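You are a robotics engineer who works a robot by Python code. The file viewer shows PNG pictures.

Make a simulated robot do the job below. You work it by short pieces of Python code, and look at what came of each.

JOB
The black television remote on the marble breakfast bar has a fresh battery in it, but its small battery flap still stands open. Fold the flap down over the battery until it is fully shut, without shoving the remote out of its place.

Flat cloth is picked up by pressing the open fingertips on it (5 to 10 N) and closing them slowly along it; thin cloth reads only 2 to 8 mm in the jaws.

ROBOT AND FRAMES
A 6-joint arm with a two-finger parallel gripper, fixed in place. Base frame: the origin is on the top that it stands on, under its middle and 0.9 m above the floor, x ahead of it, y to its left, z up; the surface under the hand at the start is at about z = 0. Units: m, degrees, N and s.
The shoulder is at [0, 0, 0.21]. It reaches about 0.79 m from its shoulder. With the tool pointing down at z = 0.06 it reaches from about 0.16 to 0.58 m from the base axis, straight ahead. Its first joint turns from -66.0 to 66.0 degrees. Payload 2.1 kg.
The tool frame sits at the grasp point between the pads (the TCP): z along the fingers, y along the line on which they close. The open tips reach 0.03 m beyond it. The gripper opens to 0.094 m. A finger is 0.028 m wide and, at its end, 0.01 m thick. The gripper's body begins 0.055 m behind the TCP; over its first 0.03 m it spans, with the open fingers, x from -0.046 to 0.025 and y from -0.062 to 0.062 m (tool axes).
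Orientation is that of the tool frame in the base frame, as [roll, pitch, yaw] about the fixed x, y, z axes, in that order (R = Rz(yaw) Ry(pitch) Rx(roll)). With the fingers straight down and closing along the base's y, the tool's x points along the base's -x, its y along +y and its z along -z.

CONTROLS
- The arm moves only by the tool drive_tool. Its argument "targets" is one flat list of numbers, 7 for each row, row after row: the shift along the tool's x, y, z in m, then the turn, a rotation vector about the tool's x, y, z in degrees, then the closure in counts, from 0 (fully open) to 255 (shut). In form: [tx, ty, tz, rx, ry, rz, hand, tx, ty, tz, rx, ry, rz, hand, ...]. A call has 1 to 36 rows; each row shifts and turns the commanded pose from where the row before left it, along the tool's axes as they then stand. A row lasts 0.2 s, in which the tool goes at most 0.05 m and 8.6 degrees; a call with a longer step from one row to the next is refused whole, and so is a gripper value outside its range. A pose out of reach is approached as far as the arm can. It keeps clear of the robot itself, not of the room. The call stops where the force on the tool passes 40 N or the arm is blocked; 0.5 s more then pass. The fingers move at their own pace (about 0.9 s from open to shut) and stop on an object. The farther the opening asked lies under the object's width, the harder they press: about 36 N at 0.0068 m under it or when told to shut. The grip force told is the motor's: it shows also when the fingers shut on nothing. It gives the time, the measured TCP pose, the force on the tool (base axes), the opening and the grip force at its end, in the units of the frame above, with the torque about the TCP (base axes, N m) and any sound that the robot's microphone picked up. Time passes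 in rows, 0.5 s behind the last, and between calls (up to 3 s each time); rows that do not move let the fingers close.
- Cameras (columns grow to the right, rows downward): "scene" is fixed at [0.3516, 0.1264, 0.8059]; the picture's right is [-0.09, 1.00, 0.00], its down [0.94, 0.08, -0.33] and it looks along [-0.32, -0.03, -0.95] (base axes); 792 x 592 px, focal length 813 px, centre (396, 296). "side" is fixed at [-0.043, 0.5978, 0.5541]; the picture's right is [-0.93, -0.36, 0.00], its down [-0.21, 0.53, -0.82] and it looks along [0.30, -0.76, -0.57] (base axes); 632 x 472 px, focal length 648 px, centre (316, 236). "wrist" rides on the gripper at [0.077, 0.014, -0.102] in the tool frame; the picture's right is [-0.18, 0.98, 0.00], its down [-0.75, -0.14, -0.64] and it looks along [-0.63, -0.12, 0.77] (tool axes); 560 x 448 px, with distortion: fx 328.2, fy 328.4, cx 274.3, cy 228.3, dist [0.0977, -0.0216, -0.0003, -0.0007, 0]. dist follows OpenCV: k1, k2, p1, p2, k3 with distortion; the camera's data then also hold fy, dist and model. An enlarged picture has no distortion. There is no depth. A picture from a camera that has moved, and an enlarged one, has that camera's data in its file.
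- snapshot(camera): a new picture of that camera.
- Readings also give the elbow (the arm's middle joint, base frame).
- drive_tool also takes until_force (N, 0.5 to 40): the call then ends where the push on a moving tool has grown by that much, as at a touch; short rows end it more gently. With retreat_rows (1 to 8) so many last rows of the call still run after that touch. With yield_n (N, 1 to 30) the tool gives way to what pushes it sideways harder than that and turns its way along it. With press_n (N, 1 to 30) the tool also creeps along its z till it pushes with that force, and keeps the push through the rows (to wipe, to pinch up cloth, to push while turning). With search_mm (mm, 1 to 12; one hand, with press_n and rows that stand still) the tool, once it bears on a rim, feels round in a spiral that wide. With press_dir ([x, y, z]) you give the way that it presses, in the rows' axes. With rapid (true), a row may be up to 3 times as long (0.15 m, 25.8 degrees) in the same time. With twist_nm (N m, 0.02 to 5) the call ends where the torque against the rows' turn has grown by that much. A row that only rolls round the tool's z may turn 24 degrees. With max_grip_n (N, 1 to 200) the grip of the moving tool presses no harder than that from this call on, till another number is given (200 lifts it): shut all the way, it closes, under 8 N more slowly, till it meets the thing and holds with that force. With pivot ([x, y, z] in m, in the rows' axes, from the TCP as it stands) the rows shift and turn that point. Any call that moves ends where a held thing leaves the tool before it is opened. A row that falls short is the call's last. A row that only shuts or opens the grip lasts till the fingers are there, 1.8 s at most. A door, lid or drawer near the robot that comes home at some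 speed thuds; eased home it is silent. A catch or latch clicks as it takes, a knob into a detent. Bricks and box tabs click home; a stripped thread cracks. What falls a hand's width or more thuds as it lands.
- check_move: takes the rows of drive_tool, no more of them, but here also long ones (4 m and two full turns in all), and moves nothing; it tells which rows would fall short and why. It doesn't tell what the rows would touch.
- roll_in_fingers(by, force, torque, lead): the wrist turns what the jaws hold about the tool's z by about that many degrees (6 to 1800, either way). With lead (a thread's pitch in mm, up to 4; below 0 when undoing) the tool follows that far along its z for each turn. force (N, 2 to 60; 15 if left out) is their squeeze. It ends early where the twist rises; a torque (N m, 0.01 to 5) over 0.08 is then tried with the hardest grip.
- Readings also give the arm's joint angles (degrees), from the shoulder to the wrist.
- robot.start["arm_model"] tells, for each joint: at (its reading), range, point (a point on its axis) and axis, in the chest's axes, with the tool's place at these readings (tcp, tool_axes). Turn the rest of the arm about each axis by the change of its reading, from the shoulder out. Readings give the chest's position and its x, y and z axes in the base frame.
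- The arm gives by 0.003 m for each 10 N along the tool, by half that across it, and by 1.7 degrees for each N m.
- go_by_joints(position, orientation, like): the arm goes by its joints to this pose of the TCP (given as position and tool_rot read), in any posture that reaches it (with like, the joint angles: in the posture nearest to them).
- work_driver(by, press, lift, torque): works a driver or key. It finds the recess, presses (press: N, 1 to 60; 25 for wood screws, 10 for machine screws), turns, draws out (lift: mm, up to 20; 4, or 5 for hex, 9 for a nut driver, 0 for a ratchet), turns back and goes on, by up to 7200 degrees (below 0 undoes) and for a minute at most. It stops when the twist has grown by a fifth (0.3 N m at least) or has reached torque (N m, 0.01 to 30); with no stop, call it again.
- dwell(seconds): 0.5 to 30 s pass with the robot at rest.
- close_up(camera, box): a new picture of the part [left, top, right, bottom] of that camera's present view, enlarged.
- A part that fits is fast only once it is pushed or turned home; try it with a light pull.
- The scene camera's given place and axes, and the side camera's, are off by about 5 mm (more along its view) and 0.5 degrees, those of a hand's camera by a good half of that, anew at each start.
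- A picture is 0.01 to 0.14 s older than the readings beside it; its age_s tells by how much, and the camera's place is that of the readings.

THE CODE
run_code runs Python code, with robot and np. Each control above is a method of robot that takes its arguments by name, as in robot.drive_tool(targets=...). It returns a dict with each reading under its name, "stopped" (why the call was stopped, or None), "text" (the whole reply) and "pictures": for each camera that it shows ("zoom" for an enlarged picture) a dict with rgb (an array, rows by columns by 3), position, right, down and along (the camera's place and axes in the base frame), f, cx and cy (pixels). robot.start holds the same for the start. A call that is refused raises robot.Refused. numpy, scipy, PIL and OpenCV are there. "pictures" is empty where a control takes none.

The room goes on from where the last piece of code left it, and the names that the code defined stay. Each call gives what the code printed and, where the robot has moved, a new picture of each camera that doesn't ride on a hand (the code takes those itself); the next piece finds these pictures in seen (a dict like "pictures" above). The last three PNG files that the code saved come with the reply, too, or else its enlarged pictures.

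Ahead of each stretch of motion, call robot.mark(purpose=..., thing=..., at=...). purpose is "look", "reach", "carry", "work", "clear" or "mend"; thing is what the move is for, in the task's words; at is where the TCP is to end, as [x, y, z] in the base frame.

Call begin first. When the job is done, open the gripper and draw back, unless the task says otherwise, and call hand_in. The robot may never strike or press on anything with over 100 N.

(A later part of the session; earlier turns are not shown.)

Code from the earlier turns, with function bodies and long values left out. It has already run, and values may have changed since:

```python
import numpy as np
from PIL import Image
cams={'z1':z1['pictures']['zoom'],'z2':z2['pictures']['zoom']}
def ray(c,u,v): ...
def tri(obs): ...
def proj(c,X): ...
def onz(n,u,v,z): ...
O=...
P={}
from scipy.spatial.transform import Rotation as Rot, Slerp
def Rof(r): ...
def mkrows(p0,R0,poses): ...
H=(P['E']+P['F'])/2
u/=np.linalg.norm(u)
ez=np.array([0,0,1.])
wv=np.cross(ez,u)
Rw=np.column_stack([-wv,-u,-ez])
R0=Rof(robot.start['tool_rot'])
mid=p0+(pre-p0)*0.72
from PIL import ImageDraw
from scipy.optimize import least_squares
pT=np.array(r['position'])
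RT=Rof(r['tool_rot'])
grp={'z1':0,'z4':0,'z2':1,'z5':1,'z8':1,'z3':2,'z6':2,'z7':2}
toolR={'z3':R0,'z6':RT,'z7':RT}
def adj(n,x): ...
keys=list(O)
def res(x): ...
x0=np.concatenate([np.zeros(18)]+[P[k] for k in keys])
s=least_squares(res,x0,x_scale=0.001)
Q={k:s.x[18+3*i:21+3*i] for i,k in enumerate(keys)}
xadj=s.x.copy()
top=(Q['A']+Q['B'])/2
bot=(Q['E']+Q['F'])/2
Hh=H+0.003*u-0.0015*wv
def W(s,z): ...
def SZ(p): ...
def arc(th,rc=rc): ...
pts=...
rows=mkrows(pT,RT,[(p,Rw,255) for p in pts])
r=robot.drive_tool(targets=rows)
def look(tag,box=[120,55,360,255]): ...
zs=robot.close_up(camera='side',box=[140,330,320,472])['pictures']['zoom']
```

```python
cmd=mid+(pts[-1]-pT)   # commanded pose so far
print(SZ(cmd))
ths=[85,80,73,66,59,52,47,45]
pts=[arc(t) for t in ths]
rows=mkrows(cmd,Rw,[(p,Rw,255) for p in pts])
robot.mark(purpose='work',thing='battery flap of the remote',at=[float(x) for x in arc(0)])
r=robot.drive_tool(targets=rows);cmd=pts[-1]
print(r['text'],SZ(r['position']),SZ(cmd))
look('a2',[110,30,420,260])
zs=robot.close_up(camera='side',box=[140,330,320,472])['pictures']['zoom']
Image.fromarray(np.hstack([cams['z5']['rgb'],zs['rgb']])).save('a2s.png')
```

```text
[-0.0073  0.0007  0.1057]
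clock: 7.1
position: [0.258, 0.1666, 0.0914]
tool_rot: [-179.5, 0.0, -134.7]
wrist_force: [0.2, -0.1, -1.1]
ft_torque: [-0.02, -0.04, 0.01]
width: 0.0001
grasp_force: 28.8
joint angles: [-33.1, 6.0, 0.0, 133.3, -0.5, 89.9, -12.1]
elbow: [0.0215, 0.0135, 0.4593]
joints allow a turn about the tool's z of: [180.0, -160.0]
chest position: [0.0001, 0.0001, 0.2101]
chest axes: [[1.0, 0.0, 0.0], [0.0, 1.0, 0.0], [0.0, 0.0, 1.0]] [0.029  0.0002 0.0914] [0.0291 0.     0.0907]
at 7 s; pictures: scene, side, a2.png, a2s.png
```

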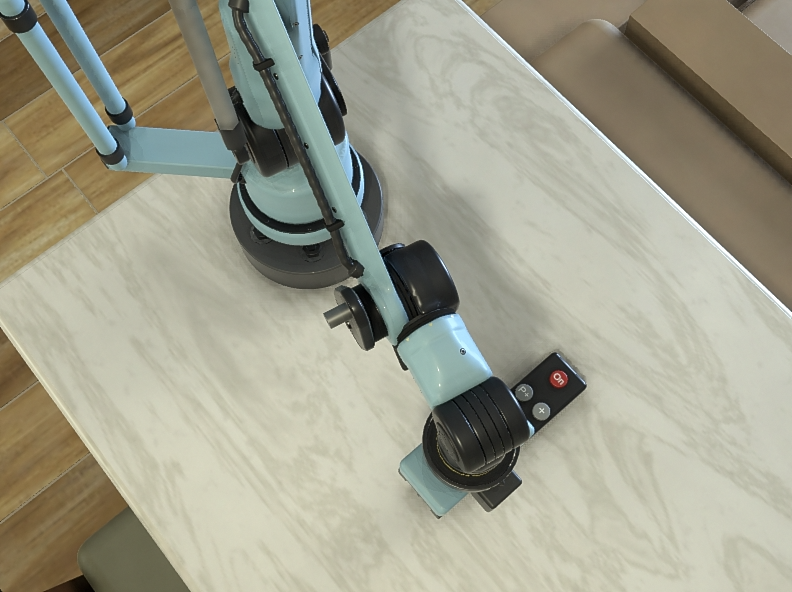

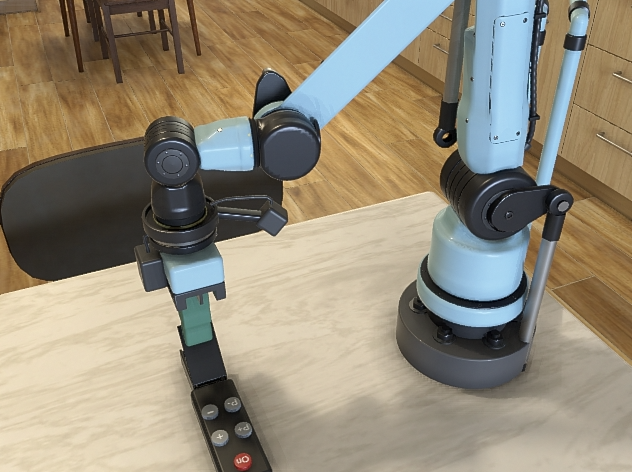

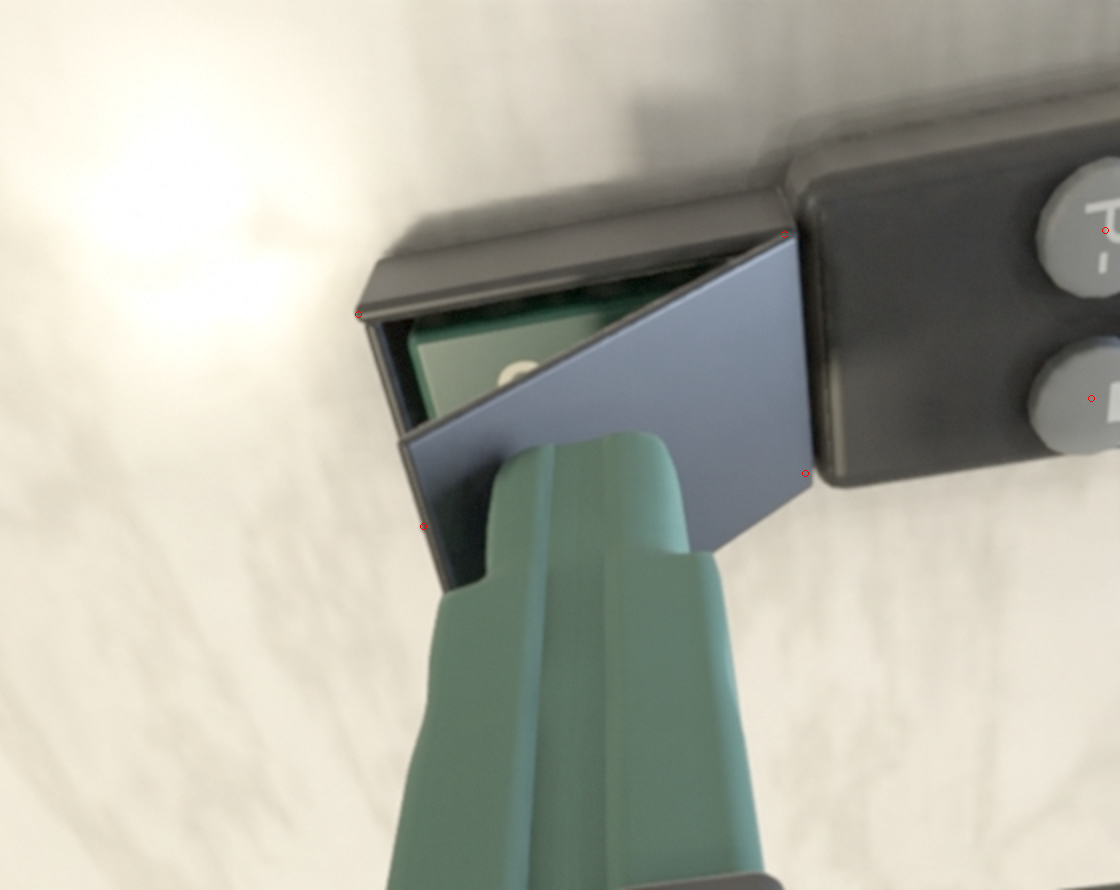

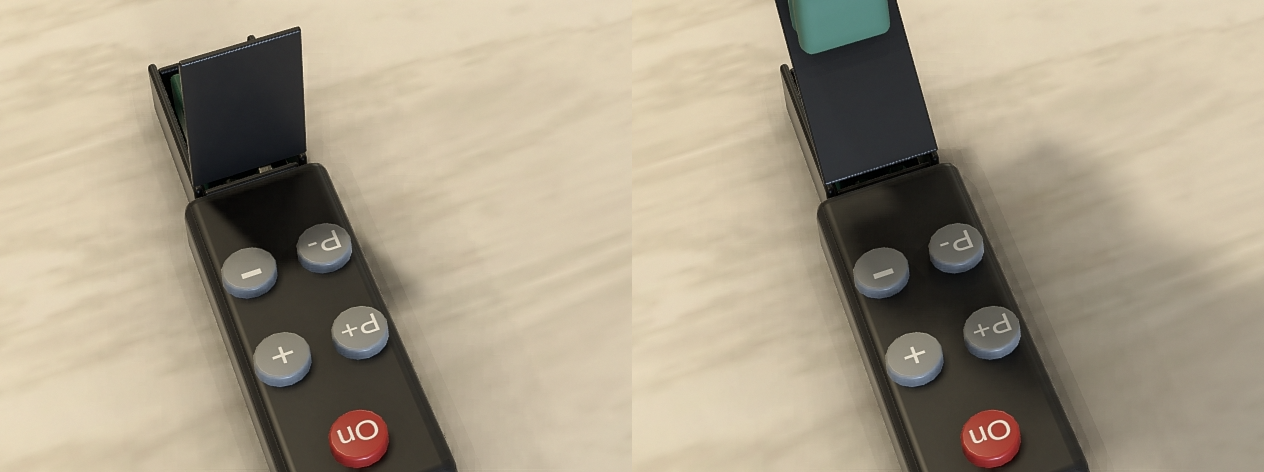

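```python
ths=[41,36,31,26,21,16,12.5,10,8]
pts=[arc(t) for t in ths]
zz=pts[-1][2]
pts+=[arc(t) for t in (6.5,5.3,4.2,3.1,2,1,0)]
pts+=[arc(0)-ez*0.001*i for i in range(1,6)]
rows=mkrows(cmd,Rw,[(p,Rw,255) for p in pts])
robot.mark(purpose='work',thing='battery flap of the remote',at=[float(x) for x in arc(0)])
r=robot.drive_tool(targets=rows,until_force=7)
print(r['text'],r['stopped'],SZ(r['position']))
look('a3',[130,50,440,280])
zs=robot.close_up(camera='side',box=[140,330,320,472])['pictures']['zoom']
Image.fromarray(np.hstack([cams['z5']['rgb'],zs['rgb']])).save('a3s.png')
```

```text
clock: 11.0
position: [0.2727, 0.1526, 0.0546]
tool_rot: [-179.5, 0.0, -134.7]
wrist_force: [0.1, 0.3, -0.1]
ft_torque: [-0.02, 0.05, -0.03]
width: 0.0001
grasp_force: 27.8
joint angles: [-29.8, 14.6, 0.0, 143.5, -0.5, 89.8, -15.5]
elbow: [0.0552, 0.029, 0.4515]
joints allow a turn about the tool's z of: [180.0, -150.0]
chest position: [0.0001, 0.0001, 0.2101]
chest axes: [[1.0, 0.0, 0.0], [0.0, 1.0, 0.0], [0.0, 0.0, 1.0]]
heard: click
stopped in row 17: the force on the tool changed by as much as was asked; the commanded pose now lies on the row's line, as far along as the tool got stopped in row 17: the force on the tool changed by as much as was asked; the commanded pose now lies on the row's line, as far along as the tool got [0.0493 0.0007 0.0546]
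at 11 s; pictures: scene, side, a3.png, a3s.png
```

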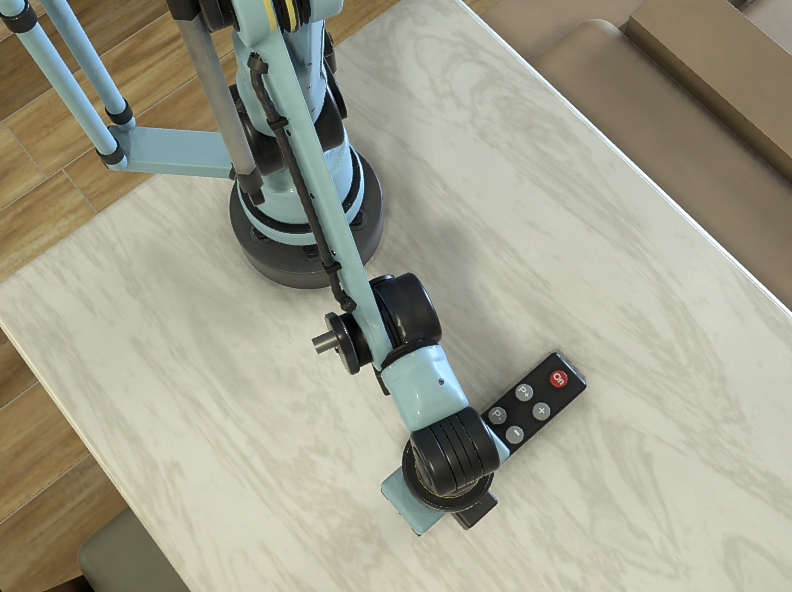

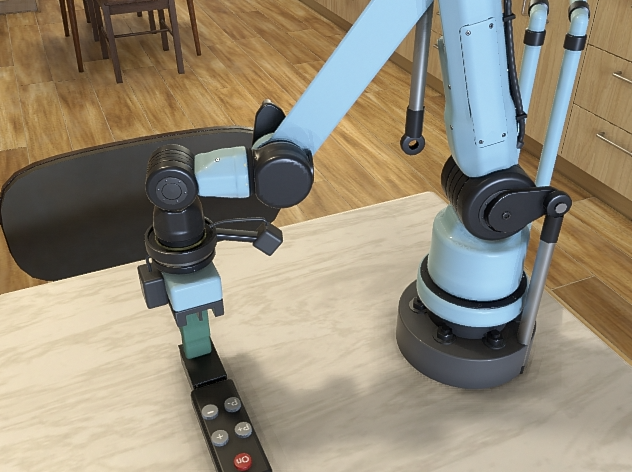

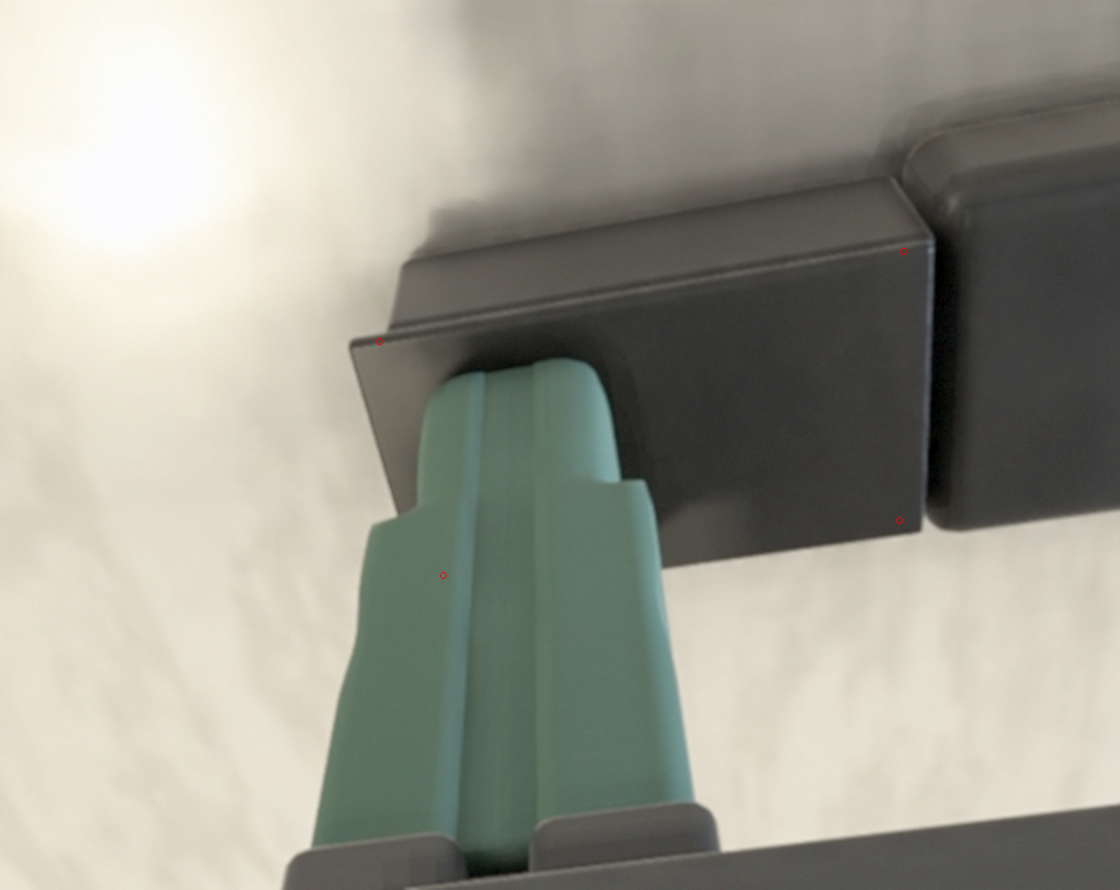

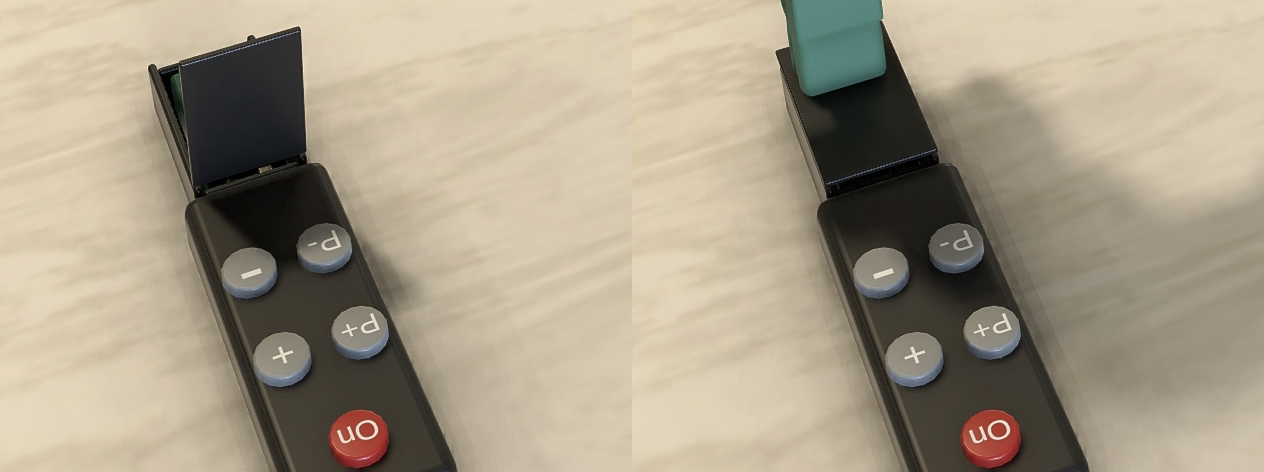

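```python
c=adj('a3',xadj)
def onw(c,uv,wval):
    p,d=ray(c,*uv);t=(wval-(p-H)@wv)/(d@wv);return p+t*d
for nm,uv in (('flap tip',(352,343)),('flap hinge',(933,240)),('bottom far',(403,262)),('bottom hinge',(892,178))):
    x=onw(c,np.array(uv)/2,-0.0205);print(nm,SZ(x))
za=robot.close_up(camera='wrist',box=[205,100,305,180])['pictures']['zoom']
zb=robot.close_up(camera='side',box=[160,330,250,405])['pictures']['zoom']
for n,z in (('b1',za),('b2',zb)):
    a=(z['rgb']/255.)**0.55*255
    im=Image.fromarray(a.astype(np.uint8));im.resize((im.width*2,im.height*2),Image.BICUBIC).save(n+'.png')
```

```text
flap tip [ 0.0646 -0.019   0.0234]
flap hinge [-0.0021 -0.019   0.0219]
bottom far [ 0.0605 -0.019   0.0005]
bottom hinge [-0.0021 -0.019   0.0012]
at 11 s; pictures: b1.png, b2.png
```

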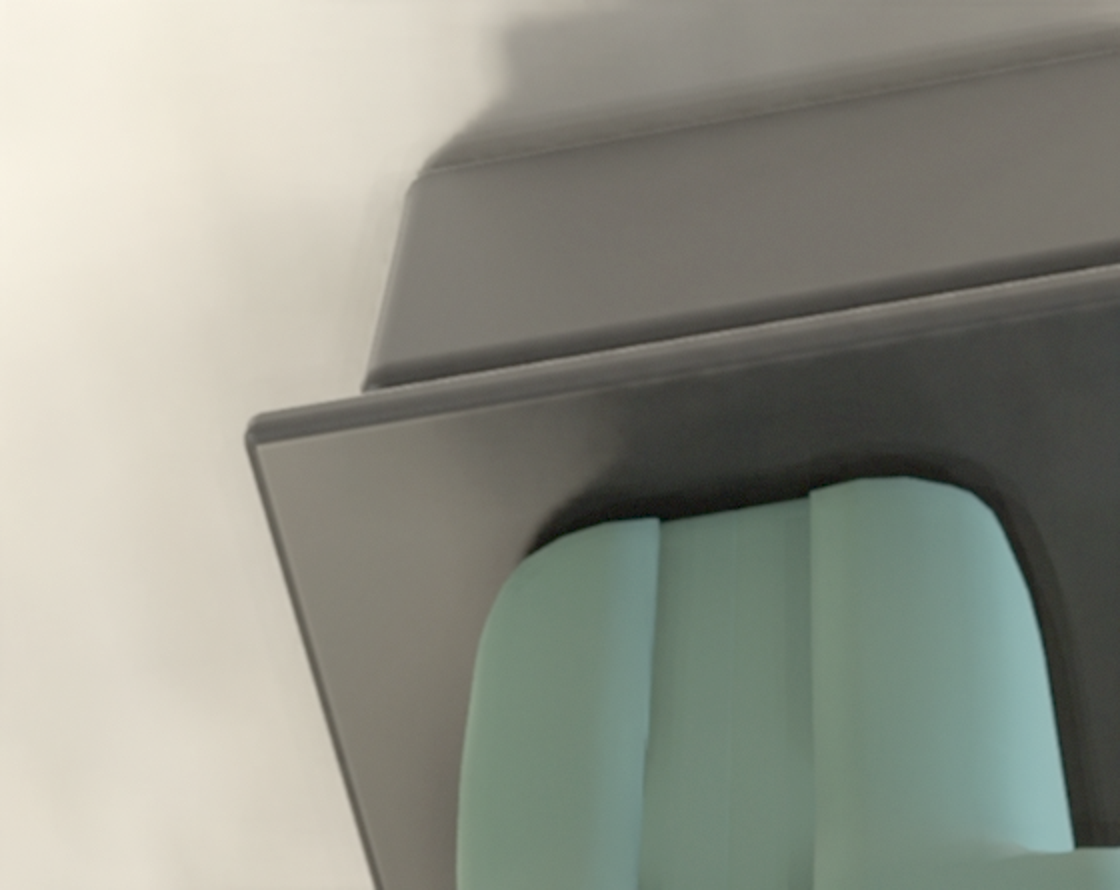

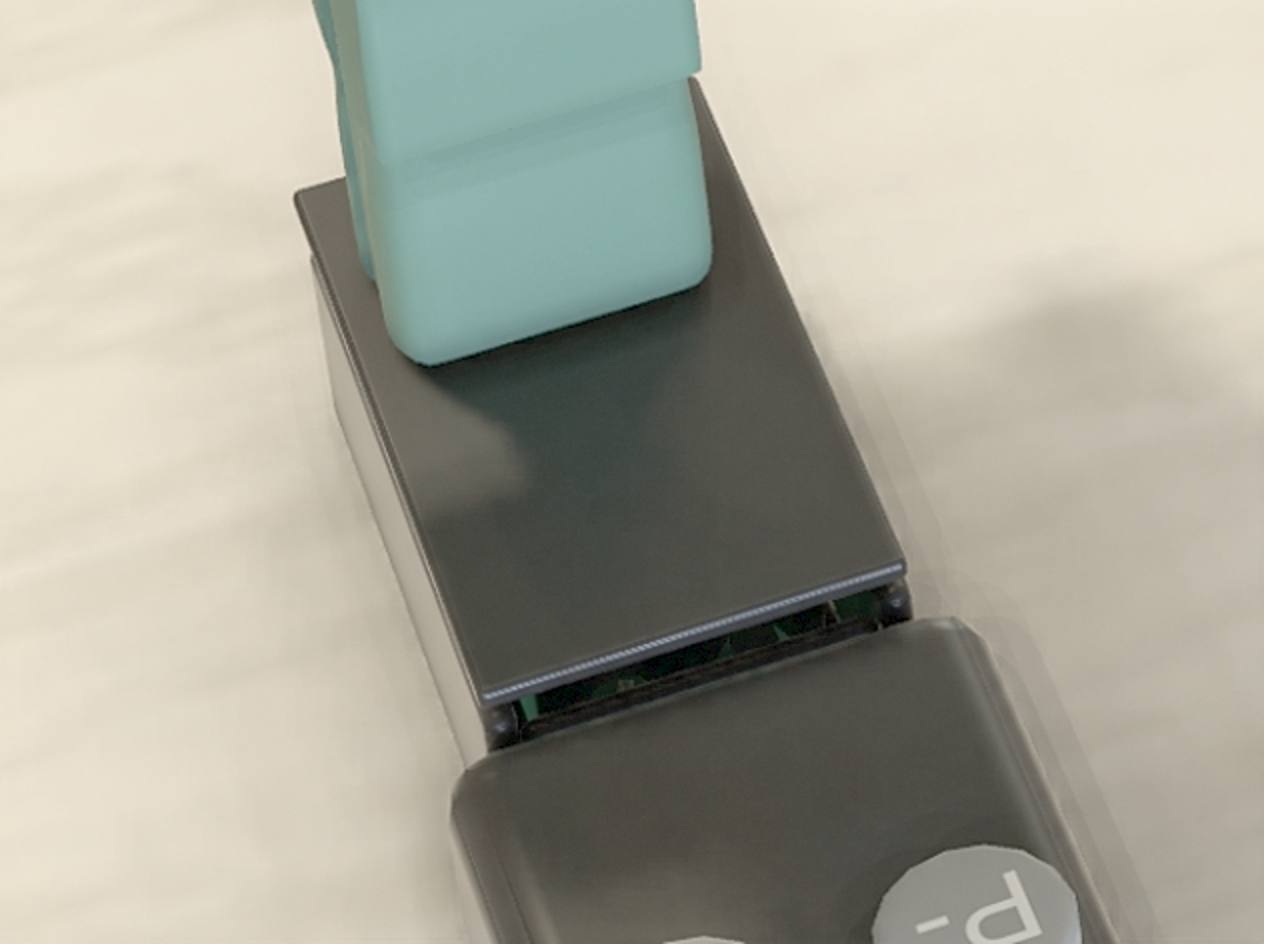

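```python
za=robot.close_up(camera='wrist',box=[215,85,395,175])['pictures']['zoom'];cams['b3']=za;grp['b3']=2;toolR['b3']=Rof(r['tool_rot'])
c=adj('b3',xadj)
import cv2
# rectify onto the vertical plane of the near side wall
ss=np.arange(0.072,-0.010,-0.00007);zs_=np.arange(0.032,-0.006,-0.00007)
S,Z=np.meshgrid(ss,zs_)
base=H-0.0205*wv+0.003*u;base[2]=0
X=base+S[...,None]*u+Z[...,None]*ez
d=X-c['position'];zc=d@c['along']
mx=(c['cx']+c['f']*(d@c['right'])/zc-0.5).astype(np.float32);my=(c['cy']+c['f']*(d@c['down'])/zc-0.5).astype(np.float32)
rect=cv2.remap(za['rgb'],mx,my,cv2.INTER_CUBIC)
Image.fromarray(np.clip((rect.astype(float)-30)*2.6,0,255).astype(np.uint8)).save('rect.png')
g=rect.astype(float).mean(2)
for s0 in (0.056,0.046,0.036,0.026,0.016,0.006):
    j=np.argmin(abs(ss-s0));pr=g[:,j-30:j+30].mean(1);dp=np.gradient(cv2.GaussianBlur(pr[:,None],(1,0),sigmaX=0.1,sigmaY=3)[:,0])
    m=(zs_>0.014)&(zs_<0.028);mb=(zs_<0.005)
    print(s0,'flap lower edge',round(zs_[m][np.argmin(dp[m])]*1000,2),'bottom',round(zs_[mb][np.argmax(dp[mb])]*1000,2))
```

```text
0.056 flap lower edge 21.57 bottom -0.06
0.046 flap lower edge 21.57 bottom -0.06
0.036 flap lower edge 21.57 bottom -0.06
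0.026 flap lower edge 21.5 bottom -0.13
0.016 flap lower edge 21.5 bottom -0.13
0.006 flap lower edge 21.5 bottom -0.13
at 11 s; pictures: rect.png
```

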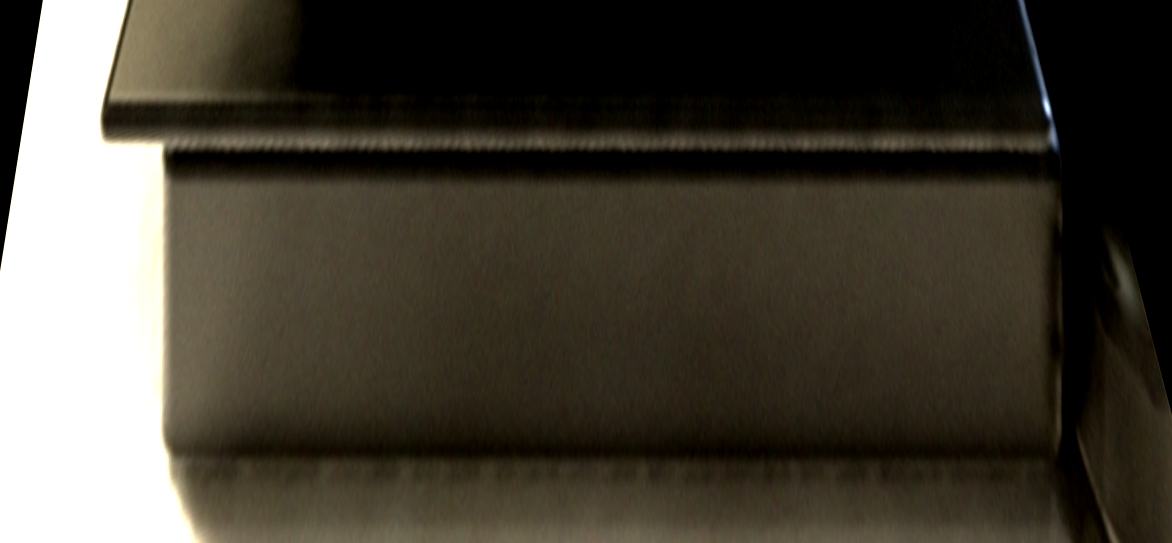

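```python
pc=np.array(r['position'])
offs=[(0,0.006,255),(0,0.022,255),(-0.004,0.050,0),(-0.013,0.085,0),(-0.025,0.118,0),(-0.035,0.142,0),(-0.040,0.152,0)]
poses=[(pc+a*u+b*ez,Rw,g) for a,b,g in offs]
rows=mkrows(pc,Rw,poses)
robot.mark(purpose='clear',thing='battery flap of the remote',at=[float(x) for x in poses[-1][0]])
r=robot.drive_tool(targets=rows)
print(r['text'])
look('c1',[120,40,400,250])
zs=robot.close_up(camera='side',box=[140,330,320,472])['pictures']['zoom']
Image.fromarray(np.hstack([cams['z5']['rgb'],zs['rgb']])).save('c1s.png')
zc=robot.close_up(camera='scene',box=[400,340,600,525])['pictures']['zoom']
Image.fromarray(np.hstack([cams['z4']['rgb'],zc['rgb']])).save('c1t.png')
```

```text
clock: 12.8
position: [0.2419, 0.183, 0.2069]
tool_rot: [-179.6, 0.3, -134.9]
wrist_force: [-0.1, -1.1, -0.3]
ft_torque: [-0.01, 0.0, 0.02]
width: 0.0939
grasp_force: 0.1
joint angles: [-37.3, -9.6, 0.0, 102.4, -0.3, 89.7, -8.0]
elbow: [-0.0289, -0.025, 0.4563]
joints allow a turn about the tool's z of: [180.0, -160.0]
chest position: [0.0001, 0.0001, 0.2101]
chest axes: [[1.0, 0.0, 0.0], [0.0, 1.0, 0.0], [0.0, 0.0, 1.0]]
at 13 s; pictures: scene, side, c1.png, c1s.png, c1t.png
```

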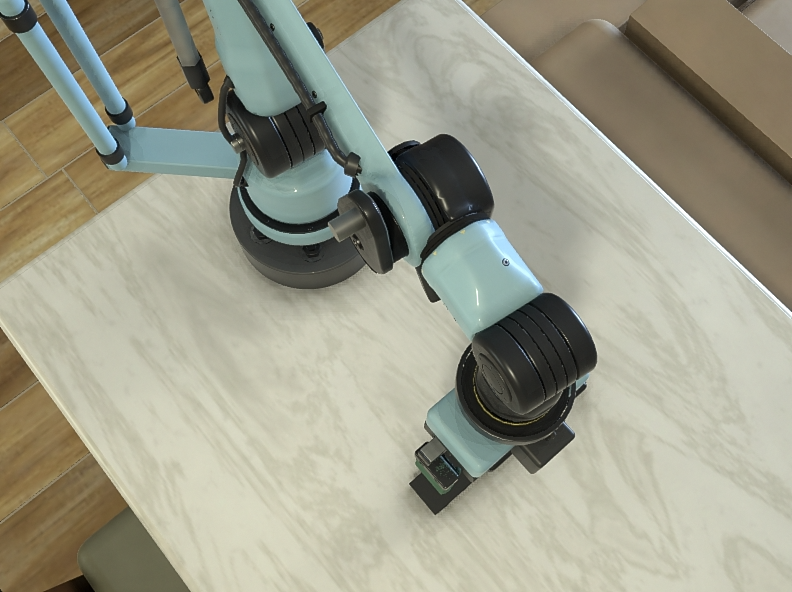

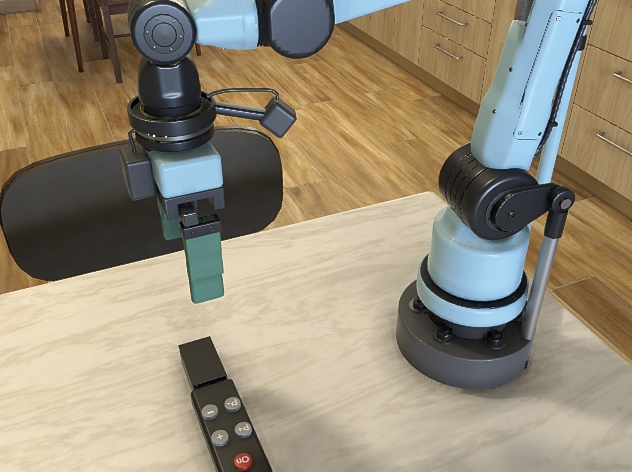

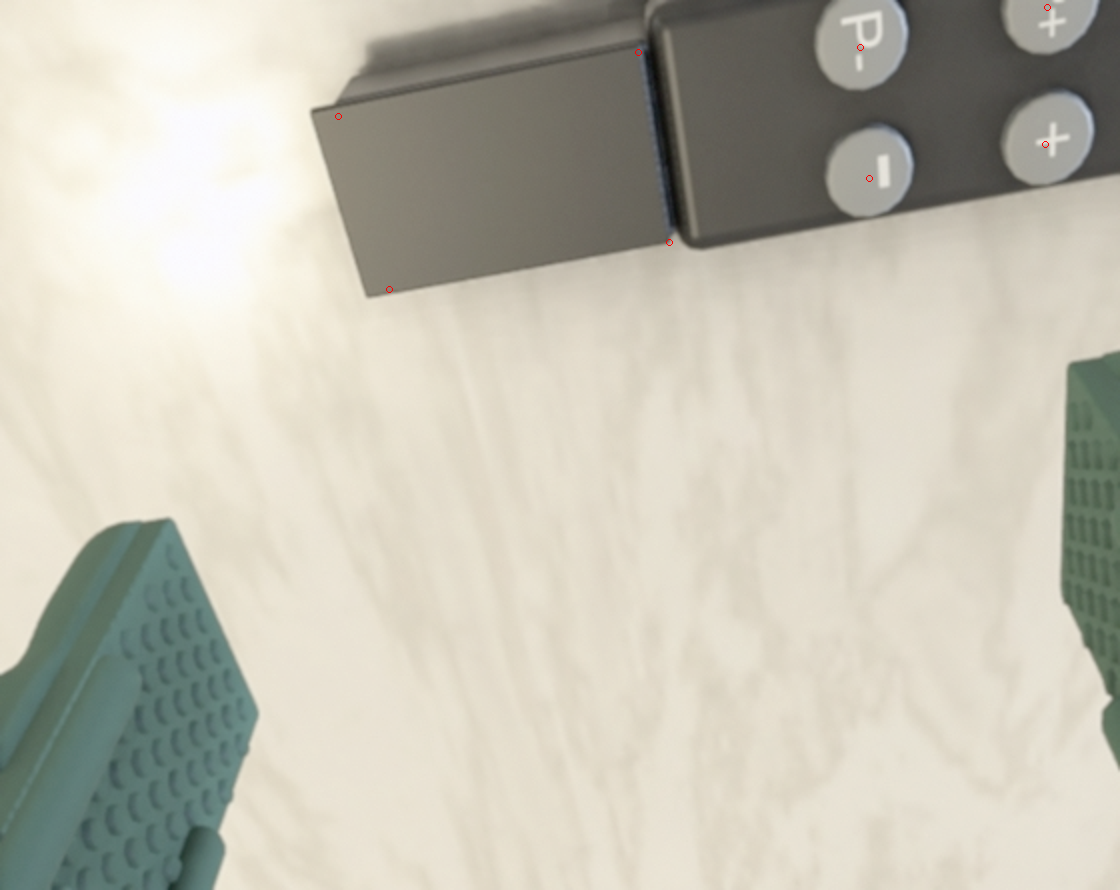

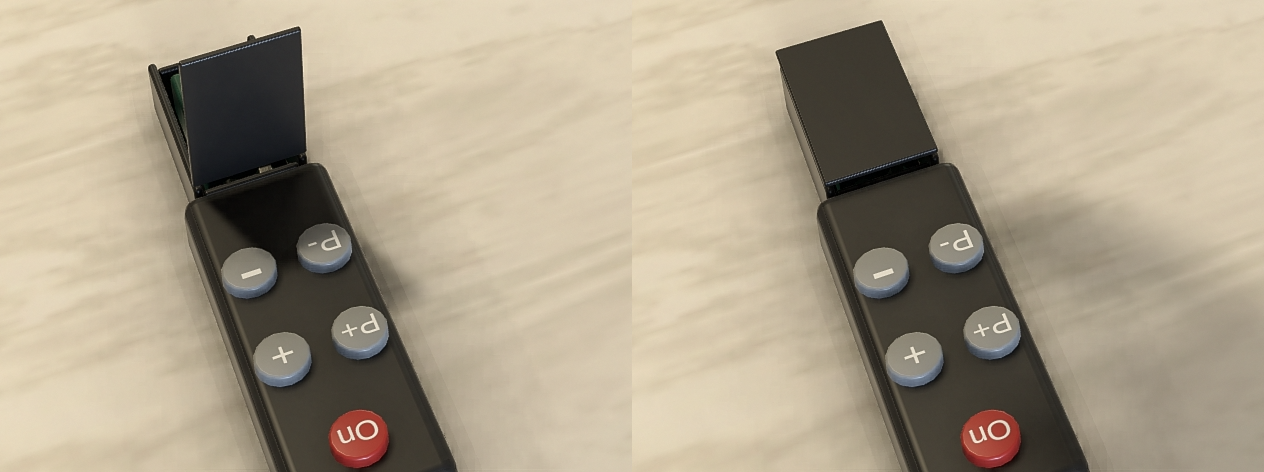

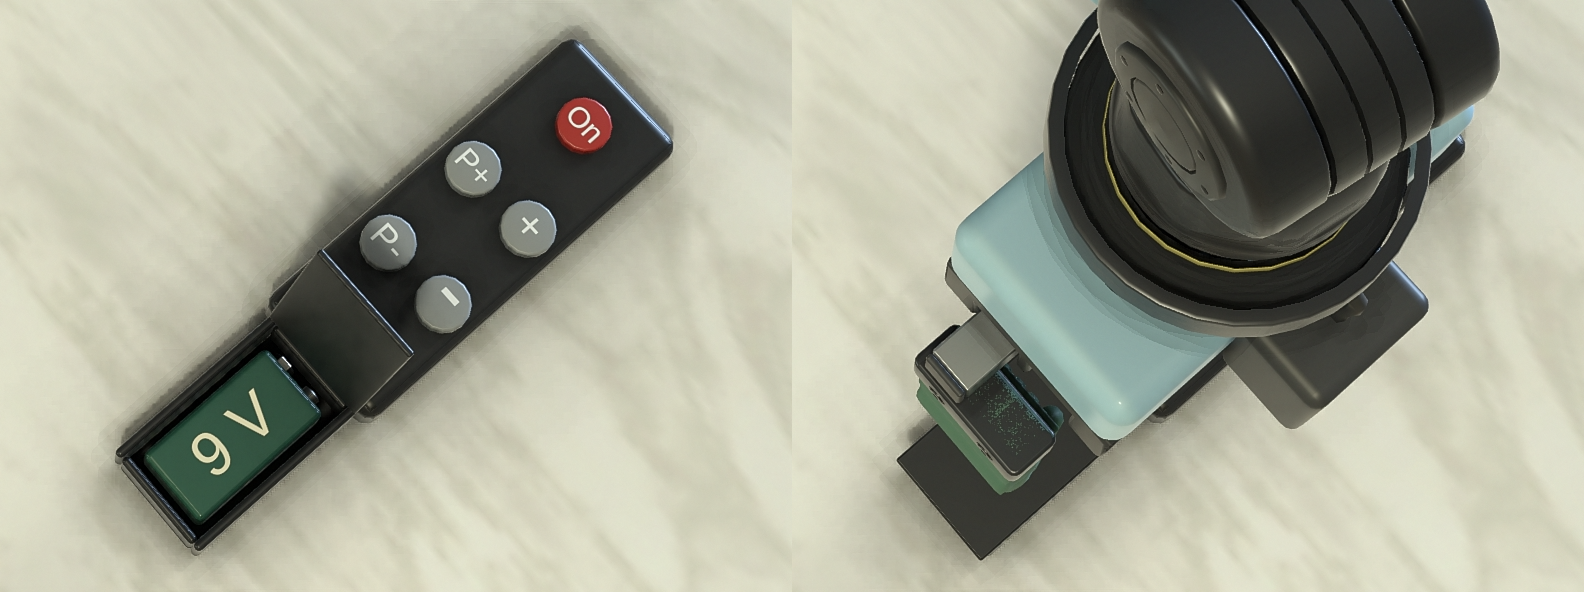

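Request:
hand_in()

```text
Handed in.
```

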